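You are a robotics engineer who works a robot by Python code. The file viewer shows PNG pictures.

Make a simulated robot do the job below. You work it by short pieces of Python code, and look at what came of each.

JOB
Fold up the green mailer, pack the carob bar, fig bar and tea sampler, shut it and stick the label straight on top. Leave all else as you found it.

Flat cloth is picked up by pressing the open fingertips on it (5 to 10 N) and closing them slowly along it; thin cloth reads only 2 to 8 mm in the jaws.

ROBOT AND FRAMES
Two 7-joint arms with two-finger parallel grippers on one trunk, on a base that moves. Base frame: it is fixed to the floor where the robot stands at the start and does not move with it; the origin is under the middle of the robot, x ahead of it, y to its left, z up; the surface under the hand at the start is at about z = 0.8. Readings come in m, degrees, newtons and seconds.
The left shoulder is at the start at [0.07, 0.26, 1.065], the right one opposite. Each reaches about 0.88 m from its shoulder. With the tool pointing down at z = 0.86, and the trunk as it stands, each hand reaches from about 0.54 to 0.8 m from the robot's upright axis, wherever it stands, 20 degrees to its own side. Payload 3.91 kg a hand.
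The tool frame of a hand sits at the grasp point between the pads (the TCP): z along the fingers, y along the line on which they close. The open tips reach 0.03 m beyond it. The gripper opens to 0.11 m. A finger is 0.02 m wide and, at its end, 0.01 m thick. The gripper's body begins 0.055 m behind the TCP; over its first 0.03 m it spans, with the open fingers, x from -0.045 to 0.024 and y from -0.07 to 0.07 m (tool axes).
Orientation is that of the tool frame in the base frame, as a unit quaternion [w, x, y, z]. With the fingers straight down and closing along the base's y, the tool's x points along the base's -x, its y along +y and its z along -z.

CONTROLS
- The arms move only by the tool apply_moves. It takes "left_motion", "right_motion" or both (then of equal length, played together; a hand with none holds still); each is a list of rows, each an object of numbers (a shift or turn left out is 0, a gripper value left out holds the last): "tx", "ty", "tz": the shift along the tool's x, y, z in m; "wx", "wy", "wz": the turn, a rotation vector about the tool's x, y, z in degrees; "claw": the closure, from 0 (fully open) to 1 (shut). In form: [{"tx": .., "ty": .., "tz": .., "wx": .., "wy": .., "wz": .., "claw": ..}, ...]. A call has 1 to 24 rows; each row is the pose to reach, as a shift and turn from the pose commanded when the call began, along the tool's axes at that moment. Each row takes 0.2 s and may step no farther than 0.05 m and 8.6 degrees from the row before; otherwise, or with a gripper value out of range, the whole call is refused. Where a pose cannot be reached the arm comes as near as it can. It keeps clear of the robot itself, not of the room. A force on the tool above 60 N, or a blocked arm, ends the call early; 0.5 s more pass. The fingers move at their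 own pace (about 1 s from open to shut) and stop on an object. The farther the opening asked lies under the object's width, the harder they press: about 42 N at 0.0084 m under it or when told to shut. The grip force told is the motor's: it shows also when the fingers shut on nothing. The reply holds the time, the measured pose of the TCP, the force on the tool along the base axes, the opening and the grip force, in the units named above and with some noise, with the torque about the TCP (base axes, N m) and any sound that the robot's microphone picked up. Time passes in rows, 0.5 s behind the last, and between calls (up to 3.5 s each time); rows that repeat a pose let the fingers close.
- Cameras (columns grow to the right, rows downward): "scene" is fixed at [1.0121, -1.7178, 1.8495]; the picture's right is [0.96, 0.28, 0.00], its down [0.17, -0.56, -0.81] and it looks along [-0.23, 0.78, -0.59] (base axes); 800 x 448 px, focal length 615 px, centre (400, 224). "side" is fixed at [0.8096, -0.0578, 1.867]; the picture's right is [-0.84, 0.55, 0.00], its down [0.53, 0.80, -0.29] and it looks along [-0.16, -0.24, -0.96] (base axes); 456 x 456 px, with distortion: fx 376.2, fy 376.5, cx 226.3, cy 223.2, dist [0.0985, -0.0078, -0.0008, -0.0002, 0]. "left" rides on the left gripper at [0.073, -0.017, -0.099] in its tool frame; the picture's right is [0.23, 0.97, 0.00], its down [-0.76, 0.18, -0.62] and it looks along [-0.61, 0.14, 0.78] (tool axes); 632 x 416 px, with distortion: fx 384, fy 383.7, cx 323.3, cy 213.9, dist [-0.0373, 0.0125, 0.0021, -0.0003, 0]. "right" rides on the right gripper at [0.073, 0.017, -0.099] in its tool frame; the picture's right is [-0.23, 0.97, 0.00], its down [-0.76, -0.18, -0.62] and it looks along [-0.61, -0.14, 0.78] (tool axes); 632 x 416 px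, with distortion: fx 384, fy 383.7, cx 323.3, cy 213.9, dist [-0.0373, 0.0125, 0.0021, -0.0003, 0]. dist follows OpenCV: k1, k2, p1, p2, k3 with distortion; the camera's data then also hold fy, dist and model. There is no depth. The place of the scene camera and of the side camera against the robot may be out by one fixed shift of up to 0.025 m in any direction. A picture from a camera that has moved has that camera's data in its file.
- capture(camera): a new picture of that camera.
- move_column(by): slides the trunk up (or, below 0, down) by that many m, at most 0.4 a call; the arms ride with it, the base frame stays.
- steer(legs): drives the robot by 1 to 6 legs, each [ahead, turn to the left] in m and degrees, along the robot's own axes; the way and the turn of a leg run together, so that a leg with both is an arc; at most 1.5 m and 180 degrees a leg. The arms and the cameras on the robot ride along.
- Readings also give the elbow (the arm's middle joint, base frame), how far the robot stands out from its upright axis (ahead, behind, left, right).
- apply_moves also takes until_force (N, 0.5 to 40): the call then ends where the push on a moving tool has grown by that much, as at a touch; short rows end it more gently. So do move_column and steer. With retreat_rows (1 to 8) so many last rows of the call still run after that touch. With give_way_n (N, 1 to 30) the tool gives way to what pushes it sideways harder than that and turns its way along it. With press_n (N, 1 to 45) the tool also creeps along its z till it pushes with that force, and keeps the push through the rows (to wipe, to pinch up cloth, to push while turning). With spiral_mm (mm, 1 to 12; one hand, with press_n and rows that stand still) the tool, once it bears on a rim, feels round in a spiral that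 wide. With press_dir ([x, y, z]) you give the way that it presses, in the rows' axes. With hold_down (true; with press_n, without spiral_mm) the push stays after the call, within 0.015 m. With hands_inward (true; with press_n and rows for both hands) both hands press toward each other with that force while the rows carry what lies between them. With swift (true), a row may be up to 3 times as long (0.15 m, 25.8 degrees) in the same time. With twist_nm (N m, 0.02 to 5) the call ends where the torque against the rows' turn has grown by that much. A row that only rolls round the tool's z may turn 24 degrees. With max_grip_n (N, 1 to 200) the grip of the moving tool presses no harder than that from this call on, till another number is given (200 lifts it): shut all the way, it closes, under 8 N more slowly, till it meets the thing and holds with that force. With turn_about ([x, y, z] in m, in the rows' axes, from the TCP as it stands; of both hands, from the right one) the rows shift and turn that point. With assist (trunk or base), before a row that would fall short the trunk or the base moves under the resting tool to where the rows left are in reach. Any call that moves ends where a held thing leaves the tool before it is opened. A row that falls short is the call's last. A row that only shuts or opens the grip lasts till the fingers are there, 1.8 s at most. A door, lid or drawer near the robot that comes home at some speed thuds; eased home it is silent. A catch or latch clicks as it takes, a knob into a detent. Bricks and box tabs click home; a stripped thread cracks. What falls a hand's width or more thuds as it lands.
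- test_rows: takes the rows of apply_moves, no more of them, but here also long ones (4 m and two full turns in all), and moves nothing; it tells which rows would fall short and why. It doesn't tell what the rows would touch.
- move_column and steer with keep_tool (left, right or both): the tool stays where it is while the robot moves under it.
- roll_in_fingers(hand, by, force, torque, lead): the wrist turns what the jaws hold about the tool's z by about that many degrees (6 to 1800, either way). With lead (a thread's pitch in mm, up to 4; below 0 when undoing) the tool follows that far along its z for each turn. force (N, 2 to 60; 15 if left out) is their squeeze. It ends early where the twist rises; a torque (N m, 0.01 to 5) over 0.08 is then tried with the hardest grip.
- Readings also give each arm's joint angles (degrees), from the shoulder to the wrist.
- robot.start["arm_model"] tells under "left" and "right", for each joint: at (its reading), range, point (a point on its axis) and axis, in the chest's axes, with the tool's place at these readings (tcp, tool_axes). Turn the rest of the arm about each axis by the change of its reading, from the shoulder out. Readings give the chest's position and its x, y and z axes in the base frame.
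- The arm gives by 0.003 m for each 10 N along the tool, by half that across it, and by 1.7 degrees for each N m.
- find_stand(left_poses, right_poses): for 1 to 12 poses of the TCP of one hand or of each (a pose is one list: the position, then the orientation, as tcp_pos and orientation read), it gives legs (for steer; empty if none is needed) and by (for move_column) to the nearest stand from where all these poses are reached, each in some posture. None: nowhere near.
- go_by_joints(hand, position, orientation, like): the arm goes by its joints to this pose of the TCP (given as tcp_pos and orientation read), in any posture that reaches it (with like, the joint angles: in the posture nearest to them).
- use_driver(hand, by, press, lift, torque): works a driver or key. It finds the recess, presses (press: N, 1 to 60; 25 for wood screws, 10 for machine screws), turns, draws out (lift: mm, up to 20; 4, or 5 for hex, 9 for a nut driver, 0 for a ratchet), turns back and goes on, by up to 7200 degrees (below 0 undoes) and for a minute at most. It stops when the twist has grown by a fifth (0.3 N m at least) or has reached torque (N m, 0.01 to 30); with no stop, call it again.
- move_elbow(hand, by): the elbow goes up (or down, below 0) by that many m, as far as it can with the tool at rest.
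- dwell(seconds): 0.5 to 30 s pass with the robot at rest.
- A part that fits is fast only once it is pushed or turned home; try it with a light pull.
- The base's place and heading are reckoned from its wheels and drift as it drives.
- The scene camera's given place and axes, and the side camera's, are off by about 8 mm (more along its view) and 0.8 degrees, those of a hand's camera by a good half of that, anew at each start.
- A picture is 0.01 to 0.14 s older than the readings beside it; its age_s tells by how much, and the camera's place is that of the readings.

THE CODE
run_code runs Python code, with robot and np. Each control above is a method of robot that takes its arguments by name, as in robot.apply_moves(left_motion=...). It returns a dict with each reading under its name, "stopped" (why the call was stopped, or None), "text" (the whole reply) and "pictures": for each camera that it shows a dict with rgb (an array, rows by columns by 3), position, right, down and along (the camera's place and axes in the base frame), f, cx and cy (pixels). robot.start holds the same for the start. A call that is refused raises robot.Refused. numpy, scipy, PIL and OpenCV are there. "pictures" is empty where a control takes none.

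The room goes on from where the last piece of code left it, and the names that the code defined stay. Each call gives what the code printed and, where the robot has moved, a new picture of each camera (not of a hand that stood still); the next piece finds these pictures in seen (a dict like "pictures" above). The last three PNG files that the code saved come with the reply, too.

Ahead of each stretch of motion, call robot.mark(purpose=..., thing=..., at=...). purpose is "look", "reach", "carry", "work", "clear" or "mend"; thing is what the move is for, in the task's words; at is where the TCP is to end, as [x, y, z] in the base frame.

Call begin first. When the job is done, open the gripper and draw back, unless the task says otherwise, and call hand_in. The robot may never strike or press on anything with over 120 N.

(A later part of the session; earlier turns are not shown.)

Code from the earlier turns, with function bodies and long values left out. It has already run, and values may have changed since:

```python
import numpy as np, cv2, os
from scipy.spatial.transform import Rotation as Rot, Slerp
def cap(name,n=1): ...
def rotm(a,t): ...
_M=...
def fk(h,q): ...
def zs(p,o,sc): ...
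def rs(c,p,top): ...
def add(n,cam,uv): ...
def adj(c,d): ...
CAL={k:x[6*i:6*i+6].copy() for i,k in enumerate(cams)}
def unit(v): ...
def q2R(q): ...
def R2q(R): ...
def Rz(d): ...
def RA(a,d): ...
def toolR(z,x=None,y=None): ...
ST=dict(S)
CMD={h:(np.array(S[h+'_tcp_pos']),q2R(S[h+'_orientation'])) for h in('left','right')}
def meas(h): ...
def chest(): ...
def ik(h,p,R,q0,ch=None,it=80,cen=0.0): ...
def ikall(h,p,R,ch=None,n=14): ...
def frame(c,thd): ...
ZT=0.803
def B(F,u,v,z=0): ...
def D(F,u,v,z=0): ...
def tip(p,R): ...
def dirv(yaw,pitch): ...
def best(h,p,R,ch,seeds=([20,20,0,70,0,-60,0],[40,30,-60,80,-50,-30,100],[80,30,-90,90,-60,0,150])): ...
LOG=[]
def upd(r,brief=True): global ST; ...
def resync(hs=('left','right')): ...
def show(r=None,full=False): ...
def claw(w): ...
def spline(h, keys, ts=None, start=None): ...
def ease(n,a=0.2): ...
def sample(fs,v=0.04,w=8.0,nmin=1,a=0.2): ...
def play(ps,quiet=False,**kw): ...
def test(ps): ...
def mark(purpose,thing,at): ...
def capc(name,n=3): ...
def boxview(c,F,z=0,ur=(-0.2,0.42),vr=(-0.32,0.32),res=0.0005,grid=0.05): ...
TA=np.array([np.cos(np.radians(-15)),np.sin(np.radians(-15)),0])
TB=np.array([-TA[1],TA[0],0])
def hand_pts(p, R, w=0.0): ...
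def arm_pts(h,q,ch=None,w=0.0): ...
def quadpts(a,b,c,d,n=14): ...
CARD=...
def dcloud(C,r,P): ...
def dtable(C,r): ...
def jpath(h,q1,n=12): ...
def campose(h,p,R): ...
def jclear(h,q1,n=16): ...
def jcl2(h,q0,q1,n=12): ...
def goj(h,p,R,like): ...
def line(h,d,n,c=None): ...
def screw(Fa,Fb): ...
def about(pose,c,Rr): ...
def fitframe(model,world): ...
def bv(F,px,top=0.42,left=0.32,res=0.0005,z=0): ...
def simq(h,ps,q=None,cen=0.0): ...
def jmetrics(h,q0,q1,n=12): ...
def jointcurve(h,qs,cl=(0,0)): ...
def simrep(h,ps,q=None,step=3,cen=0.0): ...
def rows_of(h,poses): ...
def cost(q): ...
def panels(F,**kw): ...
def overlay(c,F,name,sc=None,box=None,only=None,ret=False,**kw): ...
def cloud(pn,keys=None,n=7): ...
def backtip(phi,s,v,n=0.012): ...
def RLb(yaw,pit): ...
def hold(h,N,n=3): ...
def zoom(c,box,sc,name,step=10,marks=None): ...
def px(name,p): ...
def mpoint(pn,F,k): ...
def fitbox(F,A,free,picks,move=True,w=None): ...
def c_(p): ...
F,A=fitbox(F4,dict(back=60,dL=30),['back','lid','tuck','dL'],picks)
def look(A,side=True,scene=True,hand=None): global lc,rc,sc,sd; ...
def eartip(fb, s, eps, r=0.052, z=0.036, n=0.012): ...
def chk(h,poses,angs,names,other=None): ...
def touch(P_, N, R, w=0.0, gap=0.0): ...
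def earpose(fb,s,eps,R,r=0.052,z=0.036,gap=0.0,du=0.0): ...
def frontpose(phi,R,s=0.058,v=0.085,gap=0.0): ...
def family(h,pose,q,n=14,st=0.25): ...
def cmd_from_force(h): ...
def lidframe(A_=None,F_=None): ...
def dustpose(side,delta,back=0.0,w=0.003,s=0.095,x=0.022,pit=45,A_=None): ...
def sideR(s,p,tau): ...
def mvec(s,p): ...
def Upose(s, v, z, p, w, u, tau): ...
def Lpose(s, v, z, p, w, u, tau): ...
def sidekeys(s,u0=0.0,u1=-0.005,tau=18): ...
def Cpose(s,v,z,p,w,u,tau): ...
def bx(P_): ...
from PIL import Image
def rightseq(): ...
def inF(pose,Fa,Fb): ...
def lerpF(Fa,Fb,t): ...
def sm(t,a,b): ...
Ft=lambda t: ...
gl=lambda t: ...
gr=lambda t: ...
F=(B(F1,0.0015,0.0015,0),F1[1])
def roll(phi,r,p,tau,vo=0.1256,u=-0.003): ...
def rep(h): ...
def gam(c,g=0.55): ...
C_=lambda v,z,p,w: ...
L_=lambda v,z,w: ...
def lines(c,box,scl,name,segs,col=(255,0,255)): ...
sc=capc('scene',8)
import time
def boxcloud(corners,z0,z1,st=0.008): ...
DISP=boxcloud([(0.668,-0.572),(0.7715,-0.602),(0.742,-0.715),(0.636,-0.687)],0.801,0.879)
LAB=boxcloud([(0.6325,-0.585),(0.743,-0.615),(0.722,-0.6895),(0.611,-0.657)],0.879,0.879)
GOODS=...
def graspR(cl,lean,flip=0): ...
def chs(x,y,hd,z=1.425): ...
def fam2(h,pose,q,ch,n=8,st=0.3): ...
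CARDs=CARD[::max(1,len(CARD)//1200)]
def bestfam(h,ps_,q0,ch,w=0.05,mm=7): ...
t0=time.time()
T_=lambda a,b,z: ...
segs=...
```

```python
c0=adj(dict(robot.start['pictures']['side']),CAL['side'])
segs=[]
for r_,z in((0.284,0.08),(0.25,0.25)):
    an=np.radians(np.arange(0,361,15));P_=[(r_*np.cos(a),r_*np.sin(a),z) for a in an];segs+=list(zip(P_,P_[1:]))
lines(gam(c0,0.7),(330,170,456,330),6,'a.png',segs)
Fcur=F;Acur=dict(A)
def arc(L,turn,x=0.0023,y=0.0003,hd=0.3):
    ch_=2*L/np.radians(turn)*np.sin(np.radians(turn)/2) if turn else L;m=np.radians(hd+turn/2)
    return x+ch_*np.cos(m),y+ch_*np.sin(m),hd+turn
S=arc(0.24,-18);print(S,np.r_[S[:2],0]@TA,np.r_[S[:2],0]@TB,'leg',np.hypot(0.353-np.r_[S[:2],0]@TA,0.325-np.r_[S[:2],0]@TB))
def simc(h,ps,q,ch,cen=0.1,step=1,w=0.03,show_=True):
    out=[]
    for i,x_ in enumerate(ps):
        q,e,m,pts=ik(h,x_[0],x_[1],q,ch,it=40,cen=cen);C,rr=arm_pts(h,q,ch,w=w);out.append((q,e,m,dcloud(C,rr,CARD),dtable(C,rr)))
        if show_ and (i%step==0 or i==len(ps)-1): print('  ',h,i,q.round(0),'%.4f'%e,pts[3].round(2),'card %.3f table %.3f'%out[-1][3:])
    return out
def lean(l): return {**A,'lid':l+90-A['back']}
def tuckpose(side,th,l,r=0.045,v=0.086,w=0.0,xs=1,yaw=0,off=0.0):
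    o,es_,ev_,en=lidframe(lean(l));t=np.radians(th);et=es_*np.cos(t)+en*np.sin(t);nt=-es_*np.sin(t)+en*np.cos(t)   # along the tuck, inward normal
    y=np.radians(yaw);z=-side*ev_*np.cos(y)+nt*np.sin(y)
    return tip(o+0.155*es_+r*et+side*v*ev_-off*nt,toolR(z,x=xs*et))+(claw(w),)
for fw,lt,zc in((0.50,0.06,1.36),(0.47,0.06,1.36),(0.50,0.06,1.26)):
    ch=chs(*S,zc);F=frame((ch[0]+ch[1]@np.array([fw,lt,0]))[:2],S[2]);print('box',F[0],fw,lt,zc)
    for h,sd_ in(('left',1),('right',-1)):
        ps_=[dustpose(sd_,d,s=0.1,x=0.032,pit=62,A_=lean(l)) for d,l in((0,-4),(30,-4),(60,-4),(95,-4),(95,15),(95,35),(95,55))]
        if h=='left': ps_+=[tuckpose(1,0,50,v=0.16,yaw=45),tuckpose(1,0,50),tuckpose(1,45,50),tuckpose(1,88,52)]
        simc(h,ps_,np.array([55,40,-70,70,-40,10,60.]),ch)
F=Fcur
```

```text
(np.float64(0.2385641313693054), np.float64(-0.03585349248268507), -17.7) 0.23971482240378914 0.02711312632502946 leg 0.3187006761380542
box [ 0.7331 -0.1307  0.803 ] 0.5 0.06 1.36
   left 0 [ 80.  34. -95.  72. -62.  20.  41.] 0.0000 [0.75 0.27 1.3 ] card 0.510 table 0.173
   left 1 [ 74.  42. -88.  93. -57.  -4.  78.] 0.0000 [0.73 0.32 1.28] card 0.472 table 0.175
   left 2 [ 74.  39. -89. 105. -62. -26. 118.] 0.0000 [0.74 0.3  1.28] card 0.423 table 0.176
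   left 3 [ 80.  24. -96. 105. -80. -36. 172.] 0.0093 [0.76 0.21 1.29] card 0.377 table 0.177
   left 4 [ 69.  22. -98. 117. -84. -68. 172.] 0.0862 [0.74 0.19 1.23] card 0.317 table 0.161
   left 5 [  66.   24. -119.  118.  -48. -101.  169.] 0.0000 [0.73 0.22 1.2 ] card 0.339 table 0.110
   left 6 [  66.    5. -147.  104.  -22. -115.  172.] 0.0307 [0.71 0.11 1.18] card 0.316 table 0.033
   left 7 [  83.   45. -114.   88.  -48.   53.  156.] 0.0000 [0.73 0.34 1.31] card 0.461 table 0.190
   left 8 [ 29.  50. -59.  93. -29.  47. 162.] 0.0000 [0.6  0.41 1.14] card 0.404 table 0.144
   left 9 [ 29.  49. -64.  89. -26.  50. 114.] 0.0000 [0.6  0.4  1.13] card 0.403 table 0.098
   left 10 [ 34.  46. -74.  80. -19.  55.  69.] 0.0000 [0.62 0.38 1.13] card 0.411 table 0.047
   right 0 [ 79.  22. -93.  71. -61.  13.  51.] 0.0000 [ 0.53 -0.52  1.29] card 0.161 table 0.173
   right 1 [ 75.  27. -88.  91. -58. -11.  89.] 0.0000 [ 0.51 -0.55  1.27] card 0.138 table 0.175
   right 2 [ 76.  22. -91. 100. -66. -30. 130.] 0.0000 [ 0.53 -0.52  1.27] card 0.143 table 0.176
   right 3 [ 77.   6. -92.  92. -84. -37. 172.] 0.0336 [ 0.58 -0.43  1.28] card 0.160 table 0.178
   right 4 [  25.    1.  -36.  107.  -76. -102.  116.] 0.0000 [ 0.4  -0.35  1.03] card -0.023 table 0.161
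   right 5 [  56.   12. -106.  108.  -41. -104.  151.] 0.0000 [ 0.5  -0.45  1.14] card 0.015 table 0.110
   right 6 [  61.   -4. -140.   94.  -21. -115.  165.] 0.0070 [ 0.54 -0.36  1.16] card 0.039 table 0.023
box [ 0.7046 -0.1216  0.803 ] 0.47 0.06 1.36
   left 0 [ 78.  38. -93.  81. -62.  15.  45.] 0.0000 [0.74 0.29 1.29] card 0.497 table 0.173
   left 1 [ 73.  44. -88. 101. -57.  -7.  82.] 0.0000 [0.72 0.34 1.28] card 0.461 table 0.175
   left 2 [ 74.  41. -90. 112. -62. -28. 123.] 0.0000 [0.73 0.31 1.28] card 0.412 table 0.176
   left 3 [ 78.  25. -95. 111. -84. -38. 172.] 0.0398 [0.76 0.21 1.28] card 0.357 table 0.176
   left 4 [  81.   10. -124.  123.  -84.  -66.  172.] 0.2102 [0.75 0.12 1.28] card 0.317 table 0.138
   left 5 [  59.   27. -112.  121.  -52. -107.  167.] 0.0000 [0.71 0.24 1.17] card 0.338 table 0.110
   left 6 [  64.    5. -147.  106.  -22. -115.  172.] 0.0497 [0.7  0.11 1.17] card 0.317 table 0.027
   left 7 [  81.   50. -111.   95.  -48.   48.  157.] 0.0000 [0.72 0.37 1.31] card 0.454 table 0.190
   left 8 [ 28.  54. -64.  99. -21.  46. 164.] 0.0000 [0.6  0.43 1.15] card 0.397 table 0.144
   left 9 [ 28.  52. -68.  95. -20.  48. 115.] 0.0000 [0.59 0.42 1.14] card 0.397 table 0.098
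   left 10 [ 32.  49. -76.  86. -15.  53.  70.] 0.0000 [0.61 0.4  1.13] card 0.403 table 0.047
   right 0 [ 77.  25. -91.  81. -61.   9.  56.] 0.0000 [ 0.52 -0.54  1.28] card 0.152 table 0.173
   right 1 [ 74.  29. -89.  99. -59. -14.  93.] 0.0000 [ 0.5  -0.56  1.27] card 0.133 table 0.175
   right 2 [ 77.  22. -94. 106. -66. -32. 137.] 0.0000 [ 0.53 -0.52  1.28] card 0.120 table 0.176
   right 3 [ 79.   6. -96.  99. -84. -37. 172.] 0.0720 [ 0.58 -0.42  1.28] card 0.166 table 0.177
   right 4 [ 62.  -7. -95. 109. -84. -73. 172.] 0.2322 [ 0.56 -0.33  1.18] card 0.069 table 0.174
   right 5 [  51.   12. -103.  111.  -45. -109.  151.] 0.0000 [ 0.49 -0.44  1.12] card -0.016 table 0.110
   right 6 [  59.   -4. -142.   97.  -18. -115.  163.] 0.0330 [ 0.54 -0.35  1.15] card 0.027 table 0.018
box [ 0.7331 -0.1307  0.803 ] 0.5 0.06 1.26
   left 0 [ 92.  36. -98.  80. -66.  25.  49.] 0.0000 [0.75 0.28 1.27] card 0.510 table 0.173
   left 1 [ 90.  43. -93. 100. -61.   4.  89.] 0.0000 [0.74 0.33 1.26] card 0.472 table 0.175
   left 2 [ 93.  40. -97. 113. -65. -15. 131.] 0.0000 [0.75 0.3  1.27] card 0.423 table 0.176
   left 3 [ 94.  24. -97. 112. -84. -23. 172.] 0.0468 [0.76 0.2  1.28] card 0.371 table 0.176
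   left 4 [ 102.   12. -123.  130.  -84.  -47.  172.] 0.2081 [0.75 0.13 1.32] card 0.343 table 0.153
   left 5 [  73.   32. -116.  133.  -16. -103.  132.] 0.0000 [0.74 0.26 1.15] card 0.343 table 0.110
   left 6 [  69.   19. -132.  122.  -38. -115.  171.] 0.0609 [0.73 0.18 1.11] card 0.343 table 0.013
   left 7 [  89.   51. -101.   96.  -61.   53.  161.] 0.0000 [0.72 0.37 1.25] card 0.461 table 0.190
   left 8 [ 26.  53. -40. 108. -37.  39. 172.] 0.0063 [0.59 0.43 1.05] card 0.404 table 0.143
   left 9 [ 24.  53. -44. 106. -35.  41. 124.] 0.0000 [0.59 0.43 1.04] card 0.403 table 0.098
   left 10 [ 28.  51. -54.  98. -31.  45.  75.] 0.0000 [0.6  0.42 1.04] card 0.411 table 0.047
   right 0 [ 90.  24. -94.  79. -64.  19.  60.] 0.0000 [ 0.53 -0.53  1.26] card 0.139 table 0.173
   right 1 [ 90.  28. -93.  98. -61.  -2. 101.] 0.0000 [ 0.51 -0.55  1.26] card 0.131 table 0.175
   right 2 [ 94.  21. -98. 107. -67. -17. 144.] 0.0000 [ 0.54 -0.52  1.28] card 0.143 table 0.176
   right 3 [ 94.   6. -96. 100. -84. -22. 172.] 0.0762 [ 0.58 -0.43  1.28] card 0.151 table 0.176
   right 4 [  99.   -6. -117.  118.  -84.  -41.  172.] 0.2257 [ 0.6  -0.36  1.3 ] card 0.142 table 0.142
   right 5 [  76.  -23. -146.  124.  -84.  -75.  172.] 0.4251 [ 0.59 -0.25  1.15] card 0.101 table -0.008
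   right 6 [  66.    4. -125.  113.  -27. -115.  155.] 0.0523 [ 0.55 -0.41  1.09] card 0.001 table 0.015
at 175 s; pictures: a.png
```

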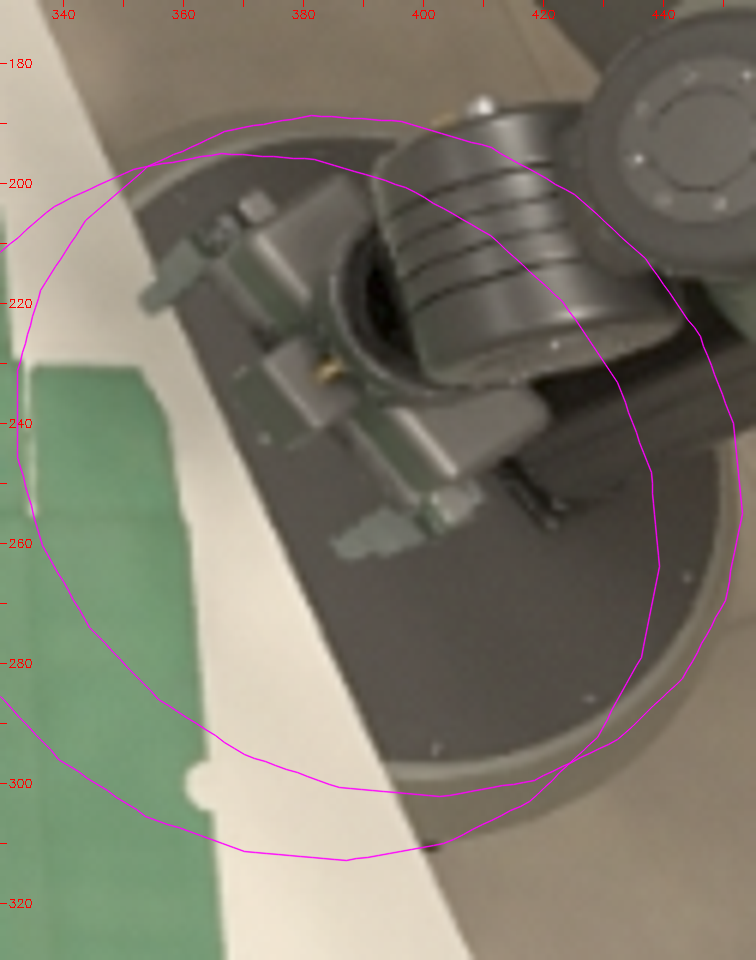

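```python
def swivel(h,pts):
    sh,el,wr=pts[1],pts[3],pts[5];ax=unit(wr-sh);dn=unit(np.array([0,0,-1.])+ax[2]*ax);sd_=np.cross(ax,dn)*(1 if h=='left' else -1)
    return np.degrees(np.arctan2((el-sh)@sd_,(el-sh)@dn))
def famall(h,pose,ch,mm=4):
    sols=[]
    for q0 in([60,35,-90,80,-50,-30,120],[10,20,-50,90,10,-30,30],[0,10,0,90,0,40,0],[50,40,-70,70,-30,40,40],[30,20,-70,90,40,-80,60],[20,10,-10,90,0,-60,100],[20,10,-10,90,0,60,-100]):
        q,e,m,pts=ik(h,pose[0],pose[1],q0,ch,50,0.2)
        if e>1e-3 or any(np.abs(q-o).max()<22 for o in sols): continue
        sols+=[o[1] for o in fam2(h,pose,q,ch,n=14,st=0.3)]
    out=[]
    for q in sols:
        rg=_M[h]['rg'];m=np.min(np.minimum(q-rg[:,0],rg[:,1]-q))
        if m>mm and q[1]<90:
            pts=fk(h,q)[2]@ch[1].T+ch[0];out.append((swivel(h,pts),q,m))
    return sorted(out,key=lambda a:a[0])
def rng(o):
    if not o: return '--'
    a=[x[0] for x in o];seg=[[a[0],a[0]]]
    for x in a[1:]:
        if x-seg[-1][1]>20: seg.append([x,x])
        else: seg[-1][1]=x
    return ','.join('%d..%d'%tuple(s_) for s_ in seg)+' m%d'%max(x[2] for x in o)
t0=time.time()
for fw,zc,pit in((0.50,1.36,72),(0.56,1.36,72),(0.56,1.25,72),(0.56,1.15,72),(0.60,1.2,72),(0.56,1.25,55)):
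    ch=chs(*S,zc);F=frame((ch[0]+ch[1]@np.array([fw,0.03,0]))[:2],S[2])
    print(fw,zc,pit,[rng(famall('left',dustpose(1,d,s=0.1,x=0.036,pit=pit,A_=lean(l)),ch)) for d,l in((0,-4),(50,-4),(95,-4),(95,25),(95,55))])
F=Fcur;print(time.time()-t0)
```

```text
0.5 1.36 72 ['100..139 m30', '99..135 m29', '--', '31..84 m24', '-39..34 m32']
0.56 1.36 72 ['123..146 m28', '-18..-4,90..145 m28', '-2..14,110..130 m9', '-11..-11,38..53 m30', '-31..43 m32']
0.56 1.25 72 ['126..148 m23', '107..141 m27', '120..120 m5', '-11..67 m13', '-18..24,95..123 m25']
0.56 1.15 72 ['135..147 m17', '112..145 m26', '127..127 m4', '--', '-13..-3,51..118 m10']
0.6 1.2 72 ['-168..-168,-136..-136,156..170 m14', '113..145 m26', '125..143 m9', '-4..55 m9', '-19..25,87..125 m23']
0.56 1.25 55 ['110..139 m32', '82..133 m33', '--', '-19..-19,46..109 m20', '-23..37 m30']
12.975904941558838
at 175 s; pictures: none, as the robot has not moved
```

```python
def flipz(p): return (p[0],p[1]@np.diag([-1.,-1,1]))+tuple(p[2:])
t0=time.time()
for fw,zc in((0.52,1.36),(0.56,1.42)):
    ch=chs(*S,zc);F=frame((ch[0]+ch[1]@np.array([fw,0.03,0]))[:2],S[2])
    for pit,fl in((15,0),(30,0),(45,0),(30,1),(50,1),(72,1)):
        seq=[(0,-4,pit),(50,-4,pit),(95,-4,pit),(95,25,max(pit,45)),(95,55,72)]
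        print(fw,zc,pit,fl,[rng(famall('left',(flipz if fl else (lambda p:p))(dustpose(1,d,s=0.1,x=0.036,pit=p_,A_=lean(l))),ch)) for d,l,p_ in seq])
F=Fcur;print(time.time()-t0)
```

```text
0.52 1.36 15 0 ['-142..-142,23..23,61..61,88..123,143..143,177..177 m47', '-9..117 m41', '-27..28,110..122 m26', '-29..25,111..122 m28', '-36..37 m32']
0.52 1.36 30 0 ['104..129 m47', '10..118 m37', '-15..9,78..95 m27', '-29..25,111..122 m28', '-36..37 m32']
0.52 1.36 45 0 ['91..136 m40', '45..124 m37', '22..52 m23', '-29..25,111..122 m28', '-36..37 m32']
0.52 1.36 30 1 ['105..131 m37', '14..121 m37', '-24..12,78..95 m27', '-29..-7,92..122 m11', '-29..-29,38..38,113..124 m6']
0.52 1.36 50 1 ['92..135 m38', '-25..-15,52..132 m38', '2..43,111..144 m21', '-27..6,89..121 m16', '-29..-29,38..38,113..124 m6']
0.52 1.36 72 1 ['-154..-146,109..146 m26', '92..137 m30', '111..141 m24', '32..68,131..143 m26', '-29..-29,38..38,113..124 m6']
0.56 1.42 15 0 ['--', '-22..118 m57', '-27..107 m30', '-30..57 m31', '-33..61 m33']
0.56 1.42 30 0 ['-133..-133,29..29,92..92,114..132,158..158 m23', '-30..120 m53', '-24..123 m41', '-30..57 m31', '-33..61 m33']
0.56 1.42 45 0 ['-162..-162,132..158 m31', '-30..-30,-8..124 m52', '-14..117 m39', '-30..57 m31', '-33..61 m33']
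0.56 1.42 30 1 ['-167..-153,-97..-97,-69..-47,-25..-25,6..6,40..40,77..77,110..147 m23', '6..121 m52', '-20..-7,36..143 m41', '-28..-28,24..57,131..131 m15', '10..63,139..139 m19']
0.56 1.42 50 1 ['-159..-159,-119..-119,-83..-83,-62..-2,29..29,73..73,134..141,162..162 m29', '14..134 m50', '-13..140 m34', '-26..-26,31..76,128..136 m14', '10..63,139..139 m19']
0.56 1.42 72 1 ['-144..-144,-114..-114,-86..-86,-62..12,33..33,58..58,87..87,119..119,140..157,178..178 m24', '-15..-8,78..144 m31', '10..10,93..144 m24', '-19..-7,25..135 m42', '10..63,139..139 m19']
27.93354821205139
at 175 s; pictures: none, as the robot has not moved
```

```python
def p4keys(sd_,p0=35,p1=72,L=55,dm=95):
    ks=[dustpose(sd_,0,back=0.06,w=0.03,s=0.1,x=0.036,pit=p0,A_=lean(-4))]
    ks+=[dustpose(sd_,d,s=0.1,x=0.036,pit=p0,A_=lean(-4)) for d in np.linspace(0,dm,7)]
    ks+=[dustpose(sd_,dm,s=0.1,x=0.036,pit=p0+(p1-p0)*t,A_=lean(-4+(L+4)*t)) for t in np.linspace(0,1,6)[1:]]
    return ks
chnow=chest()
for fw,lt,zc in((0.52,0.03,1.38),(0.55,0.03,1.38),(0.55,0.03,1.32)):
    F=(np.array([fw,lt,ZT+1.38-zc]),Rz(0));print('----',fw,lt,zc)
    ps={'left':p4keys(1),'right':p4keys(-1)}
    ps={h:[(CMD[h][0]+np.array([0,0,0.1]),CMD[h][1])]+ps[h] for h in ps}
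    test(ps)
    simc('left',ps['left'],np.array(ST['left_joint angles']),chnow,cen=0.3,step=2);simc('right',ps['right'],np.array(ST['right_joint angles']),chnow,cen=0.3,step=2)
F=Fcur
```

```text
---- 0.52 0.03 1.38
right hand would fall short: row 1, 2, 3, 4, 5, 6, 7, 8, 9, 10, 11, 12, 13, 14 (row 1: joint 6 at its end (1 is at the shoulder); short by 0.052 m and 0.0 degrees; another posture of the arm reaches the last pose; with assist the robot looks for a place from which the rows are in reach)
   left 0 [ 81.  35. -97.  94. -64. -13. 109.] 0.0000 [0.39 0.45 1.32] card 0.532 table 0.183
   left 2 [ 69.  32. -90.  54. -49.  44.  30.] 0.0000 [0.39 0.43 1.26] card 0.553 table 0.171
   left 4 [ 46.  46. -64.  93. -36.  -1.  58.] 0.0000 [0.29 0.51 1.2 ] card 0.531 table 0.173
   left 6 [ 32.  41. -55. 111. -24. -45.  70.] 0.0000 [0.25 0.49 1.13] card 0.486 table 0.174
   left 8 [ 50.  29. -96. 110.  33. -85.  66.] 0.0000 [0.34 0.42 1.16] card 0.416 table 0.175
   left 10 [  72.   21. -127.  113.  -12.  -92.  141.] 0.0000 [0.41 0.37 1.25] card 0.411 table 0.137
   left 12 [  71.    9. -142.  107.  -21. -102.  167.] 0.0000 [0.42 0.3  1.23] card 0.407 table 0.083
   left 13 [  68.    5. -147.  102.  -21. -106.  172.] 0.0052 [0.41 0.27 1.21] card 0.400 table 0.055
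   right 0 [  32.   -6.  -62.  101.   12. -115.   86.] 0.0502 [ 0.28 -0.19  1.07] card 0.163 table 0.192
   right 2 [  48.  -21.   59.   65.   -8. -115. -105.] 0.0058 [ 0.35 -0.15  1.15] card 0.078 table 0.166
   right 4 [  32.  -23.   31.   91.   60. -108. -134.] 0.0423 [ 0.28 -0.13  1.09] card 0.031 table 0.168
   right 6 [ 17. -23.  27. 117.  28. -80. -90.] 0.2308 [ 0.2  -0.13  1.05] card 0.006 table 0.189
   right 8 [ 12. -12. -39. 101.  71. -53. -35.] 0.0000 [ 0.17 -0.17  1.03] card 0.214 table 0.175
   right 10 [  3.  -5. -45. 105.  62. -41. -20.] 0.0000 [ 0.11 -0.21  1.01] card 0.205 table 0.137
   right 12 [ -3.   1. -49. 100.  55. -25.  -4.] 0.0000 [ 0.07 -0.24  1.  ] card 0.196 table 0.079
   right 13 [ -4.   2. -50.  94.  52. -16.   3.] 0.0000 [ 0.06 -0.25  1.  ] card 0.192 table 0.047
---- 0.55 0.03 1.38
right hand would fall short: row 1, 2, 3, 4, 5, 6, 7, 8, 9, 10, 11, 12, 13, 14 (row 1: joint 6 at its end (1 is at the shoulder); short by 0.052 m and 0.0 degrees; another posture of the arm reaches the last pose; with assist the robot looks for a place from which the rows are in reach)
   left 0 [ 81.  35. -97.  94. -64. -13. 109.] 0.0000 [0.39 0.45 1.32] card 0.532 table 0.183
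   left 2 [ 72.  25. -99.  40. -47.  55.  29.] 0.0000 [0.41 0.39 1.27] card 0.562 table 0.171
   left 4 [ 49.  43. -64.  85. -38.   2.  56.] 0.0000 [0.31 0.5  1.2 ] card 0.540 table 0.173
   left 6 [ 35.  39. -55. 105. -26. -42.  70.] 0.0000 [0.27 0.48 1.14] card 0.490 table 0.174
   left 8 [ 43.  27. -81. 105.  24. -80.  61.] 0.0000 [0.32 0.41 1.13] card 0.419 table 0.175
   left 10 [  74.   20. -135.  108.   21.  -87.  115.] 0.0000 [0.41 0.37 1.26] card 0.413 table 0.137
   left 12 [  75.    7. -147.  104.  -10.  -96.  161.] 0.0005 [0.43 0.29 1.25] card 0.408 table 0.079
   left 13 [  70.    4. -147.   99.  -20. -100.  172.] 0.0119 [0.42 0.27 1.23] card 0.396 table 0.052
   right 0 [  32.   -6.  -62.  101.   12. -115.   86.] 0.0502 [ 0.28 -0.19  1.07] card 0.163 table 0.192
   right 2 [  53.  -15.   70.   48.  -37. -110.  -82.] 0.0000 [ 0.38 -0.19  1.17] card 0.073 table 0.166
   right 4 [  50.  -23.   83.   90.  -45. -105.  -70.] 0.1633 [ 0.35 -0.14  1.15] card -0.011 table 0.175
   right 6 [ 15.   6. -13. 103. -38. -58.  32.] 0.0000 [ 0.2  -0.29  1.02] card 0.085 table 0.173
   right 8 [ 46.  16. -89.  98.  49. -83.  43.] 0.0000 [ 0.34 -0.34  1.12] card 0.083 table 0.175
   right 10 [  68.   15. -124.  104.   18.  -90.  109.] 0.0000 [ 0.41 -0.33  1.22] card 0.101 table 0.137
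   right 12 [  70.    4. -139.  100.   -5.  -97.  149.] 0.0000 [ 0.42 -0.27  1.23] card 0.122 table 0.079
   right 13 [  68.   -1. -146.   95.   -5. -100.  157.] 0.0000 [ 0.41 -0.24  1.22] card 0.128 table 0.047
---- 0.55 0.03 1.32
right hand would fall short: row 1, 2, 3, 4, 5, 6, 7, 8, 9, 10 (row 1: joint 6 at its end (1 is at the shoulder); short by 0.052 m and 0.0 degrees; another posture of the arm reaches the last pose; with assist the robot looks for a place from which the rows are in reach)
   left 0 [ 81.  35. -97.  94. -64. -13. 109.] 0.0000 [0.39 0.45 1.32] card 0.532 table 0.183
   left 2 [ 77.  31. -95.  52. -51.  49.  34.] 0.0000 [0.4  0.43 1.3 ] card 0.560 table 0.231
   left 4 [ 56.  46. -67.  93. -40.   1.  65.] 0.0000 [0.31 0.51 1.23] card 0.538 table 0.233
   left 6 [ 45.  42. -59. 112. -38. -45.  87.] 0.0000 [0.3  0.49 1.18] card 0.494 table 0.234
   left 8 [ 38.  24. -53. 112. -31. -88.  90.] 0.0000 [0.3  0.39 1.11] card 0.424 table 0.235
   left 10 [  67.   29. -106.  117.  -17.  -90.  125.] 0.0000 [0.39 0.42 1.24] card 0.419 table 0.197
   left 12 [  75.   17. -131.  114.  -28. -100.  161.] 0.0000 [0.42 0.35 1.26] card 0.415 table 0.139
   left 13 [  74.   11. -139.  110.  -26. -104.  169.] 0.0000 [0.43 0.31 1.25] card 0.412 table 0.107
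   right 0 [  32.   -6.  -62.  101.   12. -115.   86.] 0.0502 [ 0.28 -0.19  1.07] card 0.163 table 0.192
   right 2 [  53.  -20.   55.   64.   -2. -115. -105.] 0.0205 [ 0.37 -0.15  1.18] card 0.126 table 0.226
   right 4 [  36.  -23.   25.   92.   55. -111. -121.] 0.0139 [ 0.3  -0.12  1.11] card 0.087 table 0.231
   right 6 [ 19. -23.  14. 113.  33. -83. -78.] 0.1258 [ 0.21 -0.12  1.06] card 0.060 table 0.206
   right 8 [ 51.  19. -86. 106.  37. -92.  52.] 0.0000 [ 0.36 -0.35  1.15] card 0.082 table 0.235
   right 10 [  64.   21. -106.  112.   -4.  -94.  112.] 0.0000 [ 0.4  -0.37  1.21] card 0.096 table 0.197
   right 12 [  71.   11. -125.  109.  -19. -101.  148.] 0.0000 [ 0.42 -0.31  1.24] card 0.115 table 0.139
   right 13 [  71.    6. -134.  105.  -19. -104.  157.] 0.0000 [ 0.42 -0.28  1.24] card 0.122 table 0.107
at 175 s; pictures: scene, side
```

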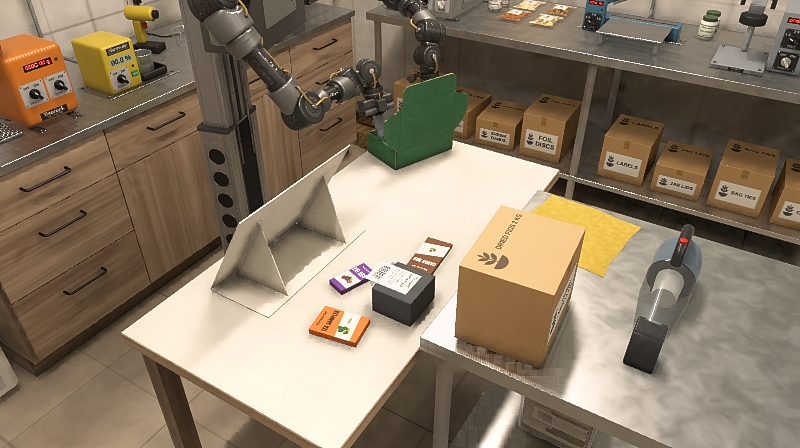

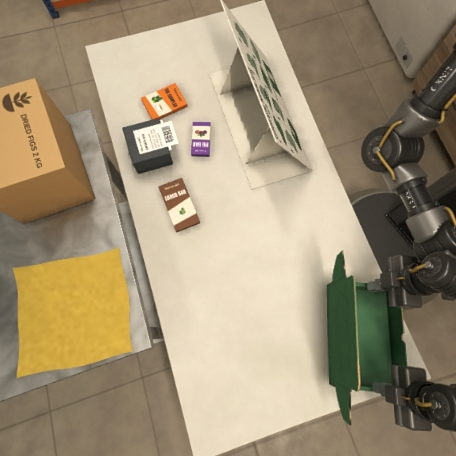

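```python
def ik2(h,p,R,q0,ch,par,it=6):
    k,x0,pw,k0=par
    cp,cR=ch;p=cR.T@(np.asarray(p)-cp);R=cR.T@R
    rg=_M[h]['rg'];q=np.array(q0,float);mid=rg.mean(1);hw=(rg[:,1]-rg[:,0])/2
    for i in range(it+3):
        pp,RR,pts,axs=fk(h,q)
        e=np.r_[p-pp,0.25*Rot.from_matrix(R@RR.T).as_rotvec()]
        J=np.r_[np.cross(axs,pp-pts).T,0.25*axs.T];Ji=J.T@np.linalg.inv(J@J.T+1e-4*np.eye(6));dq=Ji@e
        if i<it:
            x=(q-mid)/hw;g=-k*np.sign(x)*np.maximum(np.abs(x)-x0,0)**pw*(84/hw)-k0*x
            dq=dq+(np.eye(7)-Ji@J)@g
        n=np.abs(dq).max()
        if n>0.25: dq*=0.25/n
        q=np.clip(q+np.degrees(dq),rg[:,0],rg[:,1])
    pp,RR,pts,axs=fk(h,q)
    return q,np.linalg.norm(np.r_[p-pp,0.25*Rot.from_matrix(R@RR.T).as_rotvec()]),pts@cR.T+cp
L2=[r for r in LOG if 'left_tcp_pos' in r and 'chest position' in r]
cases=[]
for a_,b_ in zip(L2,L2[1:]):
    for h in('left','right'):
        qa,qb=np.array(a_[h+'_joint angles']),np.array(b_[h+'_joint angles'])
        if 8<np.abs(qa-qb).max()<110 and abs(a_['chest position'][2]-b_['chest position'][2])<0.01: cases.append((h,qa,qb,b_['clock']-a_['clock']))
print(len(cases))
def runcase(c,par):
    h,qa,qb,T=c;ch=(np.zeros(3),np.eye(3));pa,Ra,_,_=fk(h,qa);pb,Rb,pts_b,_=fk(h,qb);rv=Rot.from_matrix(Rb@Ra.T).as_rotvec();n=max(3,int(T/0.4));q=qa
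    for t in np.arange(1,n+1)/n: q,e,pts=ik2(h,pa+(pb-pa)*t,Rot.from_rotvec(rv*t).as_matrix()@Ra,q,ch,par,it=2)
    return np.linalg.norm(pts[3]-pts_b[3])
t0=time.time()
for par in [(0,0,1,0),(0.3,0.4,1,0),(1,0.5,1,0),(1,0.4,2,0),(3,0.4,2,0),(0.5,0,3,0),(1,0.5,1,0.03),(0.3,0.6,1,0)]:
    e=np.array([runcase(c,par) for c in cases]);print(par,'mean %.3f med %.3f p90 %.3f max %.3f'%(e.mean(),np.median(e),np.percentile(e,90),e.max()))
print(time.time()-t0)
```

```text
37
(0, 0, 1, 0) mean 0.025 med 0.002 p90 0.041 max 0.292
(0.3, 0.4, 1, 0) mean 0.015 med 0.009 p90 0.038 max 0.063
(1, 0.5, 1, 0) mean 0.023 med 0.016 p90 0.055 max 0.099
(1, 0.4, 2, 0) mean 0.014 med 0.008 p90 0.034 max 0.063
(3, 0.4, 2, 0) mean 0.027 med 0.021 p90 0.059 max 0.112
(0.5, 0, 3, 0) mean 0.025 med 0.017 p90 0.054 max 0.104
(1, 0.5, 1, 0.03) mean 0.025 med 0.018 p90 0.058 max 0.098
(0.3, 0.6, 1, 0) mean 0.009 med 0.004 p90 0.020 max 0.064
12.972628831863403
at 175 s; pictures: none, as the robot has not moved
```

```python
for par in [(0.15,0.55,1,0),(0.3,0.65,1,0),(0.6,0.62,1,0),(0.2,0.6,1,0),(1.5,0.55,2,0)]:
    e=np.array([runcase(c,par) for c in cases]);print(par,'mean %.3f med %.3f p90 %.3f max %.3f'%(e.mean(),np.median(e),np.percentile(e,90),e.max()))
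PAR=(0.3,0.6,1,0)
def simr(h,ps,q=None,ch=None,step=3,clouds={},w=None,quiet=False):
    q=np.array(ST[h+'_joint angles']) if q is None else q;ch=ch or chest();out=[];mins={}
    for i,x_ in enumerate(ps):
        q,e,pts=ik2(h,x_[0],x_[1],q,ch,PAR,it=1 if i else 2)
        if e>1e-3: q,e,pts=ik2(h,x_[0],x_[1],q,ch,PAR,it=4)
        w_=w if w is not None else 0.11*(1-x_[2]) if len(x_)>2 and x_[2] is not None else 0.03
        C,rr=arm_pts(h,q,ch,w=w_);d={'card':dcloud(C,rr,CARD),'table':dtable(C,rr)};d.update({k:dcloud(C,rr,v) for k,v in clouds.items()})
        for k,v in d.items(): mins[k]=min(mins.get(k,9),v)
        mins['err']=max(mins.get('err',0),e);out.append(q)
        if not quiet and (i%step==0 or i==len(ps)-1): print('  ',h,i,q.round(0),'%.4f'%e,pts[3].round(2),' '.join('%s %.3f'%kv for kv in d.items()))
    print(h,'min',{k:round(float(v),3) for k,v in mins.items()});return out
F=Fcur
BOXC=cloud(panels(F,**A),n=5)
chS=chs(*S,1.38);ch0=chest()
def toS(pose): return inF(pose,(np.r_[ch0[0][:2],0],Rz(0.3)),(np.r_[S[:2],0],Rz(S[2])))
def fromS(pose): return inF(pose,(np.r_[S[:2],0],Rz(S[2])),(np.r_[ch0[0][:2],0],Rz(0.3)))
c,cl,w,l,hh=GOODS['carob'];Rc_=graspR(cl,-20,0)
pre=fromS(tip(np.r_[c+np.array([-0.01,0.035]),0.935],Rc_)+(claw(0.10),));print(pre[0])
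R0=CMD['right'][1]
def slerp(Ra,Rb,t): return Rot.from_rotvec(Rot.from_matrix(Rb@Ra.T).as_rotvec()*t).as_matrix()@Ra
k1=tip(B(F,0.0,-0.19,0.105),slerp(R0,pre[1],0.2))+(0.9,);k2=tip(B(F,0.07,-0.275,0.125),slerp(R0,pre[1],0.5))+(0.55,)
pR=sample({'right':spline('right',[k1,k2,pre])},v=0.04,w=8)['right'];print(len(pR))
qs=simr('right',pR,clouds={'box':BOXC},step=1)
r=test({'right':pR})
```

```text
(0.15, 0.55, 1, 0) mean 0.017 med 0.004 p90 0.029 max 0.292
(0.3, 0.65, 1, 0) mean 0.016 med 0.003 p90 0.029 max 0.292
(0.6, 0.62, 1, 0) mean 0.009 med 0.005 p90 0.025 max 0.064
(0.2, 0.6, 1, 0) mean 0.017 med 0.004 p90 0.030 max 0.292
(1.5, 0.55, 2, 0) mean 0.009 med 0.005 p90 0.026 max 0.064
[ 0.5703 -0.2256  0.9632]
15
   right 0 [  31.   -3.  -77.   89.   41. -110.   72.] 0.0000 [ 0.27 -0.21  1.06] card 0.154 table 0.091 box 0.014
   right 1 [  31.   -0.  -78.   94.   42. -113.   74.] 0.0000 [ 0.27 -0.23  1.06] card 0.143 table 0.095 box 0.022
   right 2 [  29.    4.  -77.  101.   42. -115.   77.] 0.0004 [ 0.26 -0.25  1.05] card 0.132 table 0.101 box 0.043
   right 3 [  27.    7.  -72.  107.   41. -115.   78.] 0.0081 [ 0.25 -0.28  1.05] card 0.128 table 0.108 box 0.059
   right 4 [  23.   10.  -65.  111.   40. -115.   76.] 0.0140 [ 0.23 -0.3   1.04] card 0.133 table 0.114 box 0.047
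   right 5 [  19.   13.  -57.  115.   40. -115.   73.] 0.0207 [ 0.21 -0.32  1.03] card 0.143 table 0.120 box 0.029
   right 6 [  15.   14.  -48.  118.   40. -115.   69.] 0.0281 [ 0.19 -0.33  1.03] card 0.155 table 0.124 box 0.032
   right 7 [  12.   12.  -40.  118.   39. -115.   66.] 0.0345 [ 0.17 -0.32  1.02] card 0.154 table 0.126 box 0.047
   right 8 [  11.    9.  -30.  116.   37. -115.   62.] 0.0406 [ 0.17 -0.31  1.02] card 0.129 table 0.126 box 0.067
   right 9 [  12.    6.  -21.  113.   34. -115.   58.] 0.0452 [ 0.18 -0.29  1.02] card 0.106 table 0.126 box 0.079
   right 10 [  15.    2.  -12.  107.   31. -115.   56.] 0.0456 [ 0.2  -0.27  1.02] card 0.086 table 0.126 box 0.085
   right 11 [  19.   -1.   -4.   99.   29. -115.   54.] 0.0396 [ 0.23 -0.25  1.03] card 0.071 table 0.126 box 0.102
   right 12 [  25.   -4.    1.   90.   28. -115.   54.] 0.0277 [ 0.26 -0.24  1.05] card 0.073 table 0.127 box 0.120
   right 13 [  29.   -5.    5.   83.   28. -115.   53.] 0.0165 [ 0.28 -0.23  1.07] card 0.082 table 0.129 box 0.134
   right 14 [  31.   -5.    6.   80.   27. -115.   54.] 0.0109 [ 0.29 -0.23  1.07] card 0.082 table 0.131 box 0.141
right min {'card': 0.071, 'table': 0.091, 'box': 0.014, 'err': 0.046}
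right hand would fall short: row 6, 7, 8, 9, 10, 11, 12, 13, 14, 15 (row 6: joint 6 at its end (1 is at the shoulder); short by 0.032 m and 4.0 degrees; another posture of the arm reaches the last pose; with assist the robot looks for a place from which the rows are in reach)
at 175 s; pictures: scene, side
```

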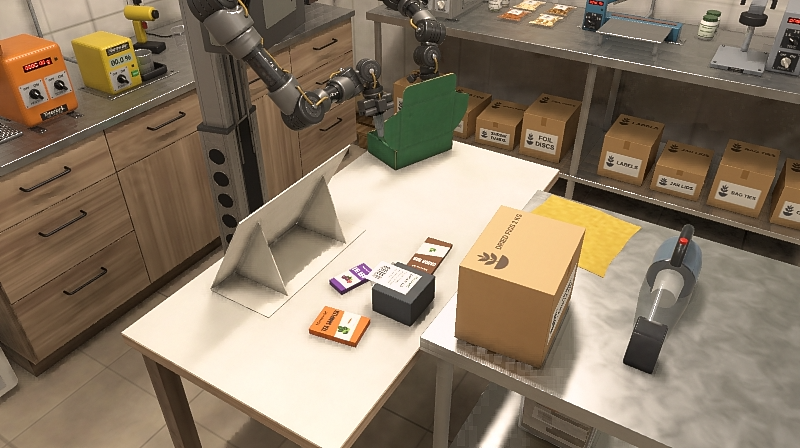

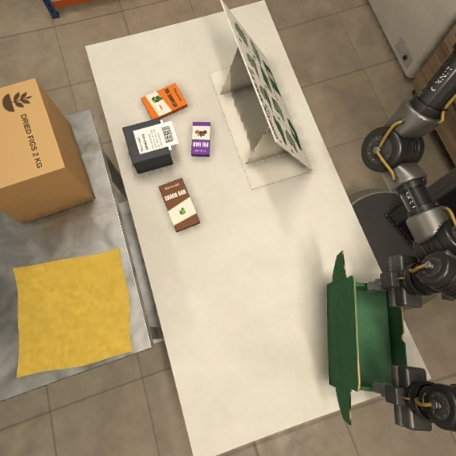

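```python
qR=np.array(ST['right_joint angles'])
for o in fam2('right',CMD['right'],qR,ch0,n=14,st=0.25): print(o[0],o[1].round(0),o[3].round(2),'card %.3f'%dcloud(*arm_pts('right',o[1]),CARD))
print()
for ln in(-20,0):
  pre=fromS(tip(np.r_[c+np.array([-0.01,0.035]),0.935],graspR(cl,ln,0))+(claw(0.10),))
  for o in fam2('right',pre,[75,20,-95,60,-60,-5,40],ch0,n=14,st=0.3)[::2]: print(o[0],o[1].round(0),o[3].round(2),'card %.3f / %.3f'%(dcloud(*arm_pts('right',o[1]),CARD),dcloud(*arm_pts('right',o[1],chS),CARD)))
  print()
```

```text
-7 [  18.  -15.  -35.   84.  -58. -112.  130.] [ 0.21 -0.15  1.05] card 0.219
-6 [  19.  -12.  -40.   86.  -47. -110.  123.] [ 0.21 -0.16  1.04] card 0.207
-5 [  20.  -10.  -45.   88.  -36. -109.  116.] [ 0.22 -0.17  1.04] card 0.196
-4 [  21.   -8.  -49.   89.  -24. -108.  109.] [ 0.22 -0.18  1.04] card 0.187
-3 [  22.   -6.  -54.   89.  -13. -108.  103.] [ 0.23 -0.19  1.04] card 0.178
-2 [  24.   -5.  -59.   90.   -2. -107.   96.] [ 0.24 -0.2   1.04] card 0.171
-1 [  26.   -4.  -64.   89.   10. -108.   89.] [ 0.25 -0.2   1.05] card 0.166
0 [  28.   -4.  -69.   89.   21. -108.   82.] [ 0.26 -0.21  1.05] card 0.161
1 [  30.   -4.  -74.   88.   33. -109.   75.] [ 0.27 -0.21  1.06] card 0.159
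2 [  32.   -4.  -78.   86.   44. -110.   69.] [ 0.28 -0.2   1.07] card 0.159
3 [  35.   -5.  -83.   85.   55. -111.   62.] [ 0.29 -0.2   1.07] card 0.161
4 [  37.   -6.  -88.   82.   66. -113.   55.] [ 0.3  -0.19  1.08] card 0.165
at 175 s; pictures: none, as the robot has not moved
```

```python
for z,ln in((0.935,-20),(0.935,0),(0.88,-20),(0.806,-20),(0.806,0)):
    pw=tip(np.r_[c,z],graspR(cl,ln,0));o=famall('right',pw,chS);print('z',z,'lean',ln)
    for x_ in o[::max(1,len(o)//7)]:
        print('   sw %.0f'%x_[0],x_[1].round(0),(fk('right',x_[1])[2][3]+[0,0,1.38]).round(2),'card %.3f / %.3f'%(dcloud(*arm_pts('right',x_[1]),CARD),dcloud(*arm_pts('right',x_[1],chS),CARD)))
```

```text
z 0.935 lean -20
   sw 103 [  69.   32.  -80.   62.  -74.    4. -162.] [ 0.39 -0.43  1.26] card 0.073 / 0.124
   sw 111 [  73.   32.  -92.   65.  -67.   10. -157.] [ 0.39 -0.44  1.28] card 0.073 / 0.146
   sw 118 [  78.   32. -103.   68.  -59.   16. -151.] [ 0.4  -0.44  1.31] card 0.073 / 0.168
   sw 126 [  83.   31. -115.   70.  -50.   20. -145.] [ 0.4  -0.43  1.33] card 0.073 / 0.192
   sw 133 [  88.   30. -126.   72.  -40.   24. -139.] [ 0.41 -0.43  1.35] card 0.073 / 0.192
   sw 140 [  92.   27. -137.   74.  -30.   27. -132.] [ 0.42 -0.42  1.37] card 0.073 / 0.192
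z 0.935 lean 0
   sw 110 [  75.   25.  -92.   69.  -77.  -10. -146.] [ 0.41 -0.39  1.29] card 0.102 / 0.156
   sw 119 [  80.   25. -104.   71.  -70.   -3. -142.] [ 0.42 -0.39  1.31] card 0.102 / 0.182
   sw 128 [  85.   23. -115.   73.  -63.    3. -137.] [ 0.43 -0.38  1.34] card 0.102 / 0.188
   sw 136 [  90.   21. -127.   76.  -54.    9. -131.] [ 0.43 -0.37  1.36] card 0.102 / 0.188
   sw 145 [  94.   18. -138.   78.  -45.   13. -125.] [ 0.44 -0.36  1.38] card 0.102 / 0.188
z 0.88 lean -20
   sw -24 [  41.   -2.    4.   51.   71. -106.   10.] [ 0.34 -0.25  1.11] card 0.069 / -0.013
   sw -23 [  37.   -7.   40.   62.  -45. -106.   99.] [ 0.32 -0.23  1.09] card 0.006 / -0.036
   sw -22 [  39.   -6.   43.   58.  -57. -107.  109.] [ 0.33 -0.24  1.1 ] card -0.004 / -0.034
   sw -20 [  38.   -3.    5.   57.   59. -107.   21.] [ 0.33 -0.24  1.1 ] card 0.069 / -0.028
   sw -19 [  33.   -5.   17.   67.   21. -106.   51.] [ 0.3  -0.23  1.08] card 0.050 / -0.031
   sw -19 [  34.   -4.   12.   65.   34. -106.   41.] [ 0.31 -0.24  1.09] card 0.057 / -0.035
   sw -12 [  43.   -1.   45.   46.  -79. -105.  131.] [ 0.34 -0.27  1.12] card -0.016 / -0.018
   sw 116 [  69.   29.  -95.   56.  -61.   12. -161.] [ 0.39 -0.41  1.26] card 0.069 / 0.120
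   sw 130 [  78.   28. -118.   62.  -44.   22. -147.] [ 0.41 -0.41  1.29] card 0.070 / 0.160
   sw 144 [  85.   24. -139.   66.  -25.   28. -132.] [ 0.42 -0.4   1.32] card 0.073 / 0.193
z 0.806 lean -20
   sw -146 [ 60.  -2.  75.  16.  69. -39. -16.] [ 0.4  -0.27  1.2 ] card 0.065 / 0.071
   sw -78 [ 50.  -7.  42.  29.  62. -70.   0.] [ 0.38 -0.23  1.16] card 0.076 / 0.030
   sw -37 [ 39.  -7.  24.  45.  39. -88.  29.] [ 0.33 -0.23  1.1 ] card 0.063 / -0.029
   sw -22 [ 34.  -5.  26.  52.   2. -91.  62.] [ 0.3  -0.24  1.08] card 0.030 / -0.032
   sw -9 [ 35.  -0.  28.  46. -36. -88.  95.] [ 0.31 -0.27  1.09] card -0.008 / -0.034
   sw 30 [ 41.   9.  13.  31. -61. -72. 125.] [ 0.34 -0.33  1.12] card -0.016 / -0.007
   sw 95 [ 51.  14. -20.  17. -68. -42. 142.] [ 0.37 -0.34  1.17] card -0.001 / 0.045
   sw 135 [  67.   21. -114.   43.  -44.   25. -157.] [ 0.4  -0.37  1.23] card 0.046 / 0.097
   sw 150 [ 57.  12. -42.   7. -69. -21. 147.] [ 0.4  -0.32  1.2 ] card 0.027 / 0.074
z 0.806 lean 0
   sw -100 [ 56. -19.  69.  40.  69. -26. -19.] [ 0.38 -0.17  1.18] card 0.112 / 0.071
   sw -66 [ 46. -16.  33.  39.  70. -55.   1.] [ 0.35 -0.17  1.14] card 0.107 / 0.025
   sw -28 [ 36.  -9.   4.  48.  57. -79.  27.] [ 0.31 -0.2   1.1 ] card 0.104 / -0.028
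   sw -7 [ 30.  -3.  -3.  59.  25. -88.  61.] [ 0.28 -0.24  1.07] card 0.087 / -0.025
   sw 3 [ 29.   0.   0.  60. -13. -89.  95.] [ 0.28 -0.26  1.06] card 0.047 / -0.027
   sw 19 [ 34.   5.  -1.  52. -49. -83. 129.] [ 0.3  -0.29  1.08] card 0.015 / -0.033
   sw 54 [ 43.  12. -24.  41. -68. -63. 158.] [ 0.35 -0.33  1.13] card 0.007 / -0.005
   sw 127 [  67.   16. -107.   48.  -58.   -1. -154.] [ 0.41 -0.34  1.23] card 0.078 / 0.101
   sw 151 [  77.   11. -141.   56.  -37.   15. -130.] [ 0.43 -0.31  1.27] card 0.099 / 0.157
at 175 s; pictures: none, as the robot has not moved
```

```python
pre=fromS(tip(np.r_[c+np.array([-0.005,0.02]),0.93],graspR(cl,0,1))+(claw(0.10),));print(pre[0])
rs=np.random.RandomState(1)
BOXs=cloud(panels(F,**A),['dR','lid','tuck','sR','front','back'],n=3)
def mkpath(x):
    R1=sideR(-1,x[0],x[1]);k1=tip(B(F,x[2],x[3],x[4]),R1)+(0.9,)
    R2=toolR(dirv(x[5],x[6]),x=dirv(x[7],0));k2=tip(np.array([x[8],x[9],x[10]]),R2)+(0.55,)
    return spline('right',[k1,k2,pre])
def evalpath(f,n=16):
    q=qR.copy();dc=db=9;em=0;L=0;prev=f(0)
    for i,t in enumerate(np.arange(1,n+1)/n):
        x_=f(t);q,e,pts=ik2('right',x_[0],x_[1],q,ch0,PAR,it=1);C,rr=arm_pts('right',q,ch0,w=0.11*(1-x_[2]))
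        dc=min(dc,dcloud(C,rr,CARD));db=min(db,dcloud(C,rr,BOXs)+(0.02 if i<2 else 0));em=max(em,e)
        L+=np.linalg.norm(x_[0]-prev[0])+0.15*Rot.from_matrix(x_[1]@prev[1].T).magnitude();prev=x_
    return dc,db,em,L,q,dcloud(*arm_pts('right',q,chS),CARD)
def cost(x):
    dc,db,em,L,q,dS=evalpath(mkpath(x));return max(0,0.075-dc)*10+max(0,0.03-db)*10+em*10+L*0.3+max(0,0.12-dS)*3
x=np.array([62,22,0.0,-0.17,0.125,60,62,-140,0.45,-0.15,1.0]);sg=np.array([8,6,0.02,0.02,0.02,15,8,15,0.025,0.025,0.03])
best=cost(x);t0=time.time();it=0
while time.time()-t0<40:
    it+=1;y=x+sg*rs.randn(len(x))*(rs.rand(len(x))<0.5)*rs.choice([0.4,1]);cy=cost(y)
    if cy<best: x,best=y,cy
print(it,best,x.round(3),evalpath(mkpath(x)))
xR=x;pR=sample({'right':mkpath(x)},v=0.04,w=8)['right'];print(len(pR))
qs=simr('right',pR,clouds={'box':BOXC},step=2)
r=test({'right':pR})
```

```text
[ 0.5781 -0.2281  0.96  ]
210 0.24858968137529108 [  56.765   24.068    0.062   -0.196    0.096   37.413   66.799 -117.05     0.461   -0.112    0.87 ] (0.07500983131959277, 0.031207699751738597, np.float64(8.20554746346499e-06), np.float64(0.8283587530021881), array([ 70.835 ,  23.8953, -84.283 ,  69.2544, -81.4724, -15.4862,  34.6103]), 0.13485135262422168)
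36
   right 0 [  31.   -3.  -77.   88.   40. -109.   71.] 0.0000 [ 0.27 -0.21  1.06] card 0.155 table 0.089 box 0.013
   right 2 [  31.    1.  -79.   94.   42. -106.   74.] 0.0000 [ 0.27 -0.24  1.06] card 0.138 table 0.090 box 0.014
   right 4 [ 30.  10. -83. 104.  44. -98.  80.] 0.0000 [ 0.27 -0.29  1.06] card 0.117 table 0.090 box 0.026
   right 6 [ 32.  20. -92. 112.  48. -85.  89.] 0.0000 [ 0.26 -0.36  1.07] card 0.109 table 0.091 box 0.034
   right 8 [ 33.  25. -97. 115.  51. -77.  92.] 0.0000 [ 0.26 -0.39  1.08] card 0.110 table 0.091 box 0.032
   right 10 [ 29.  28. -90. 116.  40. -74.  91.] 0.0000 [ 0.24 -0.41  1.08] card 0.121 table 0.089 box 0.032
   right 12 [ 25.  31. -81. 117.  22. -71.  93.] 0.0000 [ 0.22 -0.43  1.07] card 0.132 table 0.086 box 0.034
   right 14 [ 24.  32. -74. 117.   3. -68.  95.] 0.0000 [ 0.21 -0.44  1.08] card 0.137 table 0.082 box 0.036
   right 16 [ 26.  33. -70. 116. -15. -65.  95.] 0.0000 [ 0.22 -0.44  1.09] card 0.127 table 0.079 box 0.040
   right 18 [ 30.  33. -70. 114. -30. -61.  94.] 0.0000 [ 0.24 -0.44  1.1 ] card 0.114 table 0.076 box 0.044
   right 20 [ 35.  33. -71. 112. -41. -57.  90.] 0.0000 [ 0.27 -0.44  1.11] card 0.105 table 0.074 box 0.043
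   right 22 [ 39.  32. -74. 109. -50. -54.  85.] 0.0000 [ 0.29 -0.44  1.13] card 0.099 table 0.070 box 0.038
   right 24 [ 44.  31. -76. 107. -56. -50.  78.] 0.0000 [ 0.31 -0.43  1.14] card 0.090 table 0.065 box 0.032
   right 26 [ 49.  30. -79. 104. -62. -45.  72.] 0.0000 [ 0.33 -0.43  1.16] card 0.084 table 0.064 box 0.031
   right 28 [ 57.  30. -81.  98. -69. -34.  64.] 0.0000 [ 0.36 -0.42  1.2 ] card 0.086 table 0.079 box 0.044
   right 30 [ 65.  28. -84.  87. -74. -23.  54.] 0.0000 [ 0.39 -0.41  1.24] card 0.075 table 0.100 box 0.081
   right 32 [ 71.  26. -89.  78. -76. -15.  44.] 0.0000 [ 0.41 -0.4   1.27] card 0.082 table 0.118 box 0.116
   right 34 [ 75.  24. -93.  72. -76. -10.  39.] 0.0000 [ 0.42 -0.39  1.28] card 0.093 table 0.127 box 0.135
   right 35 [ 76.  24. -95.  71. -75.  -9.  38.] 0.0000 [ 0.42 -0.39  1.29] card 0.096 table 0.129 box 0.138
right min {'card': 0.075, 'table': 0.063, 'box': 0.013, 'err': 0.0}
every row is in reach
at 175 s; pictures: scene, side
```

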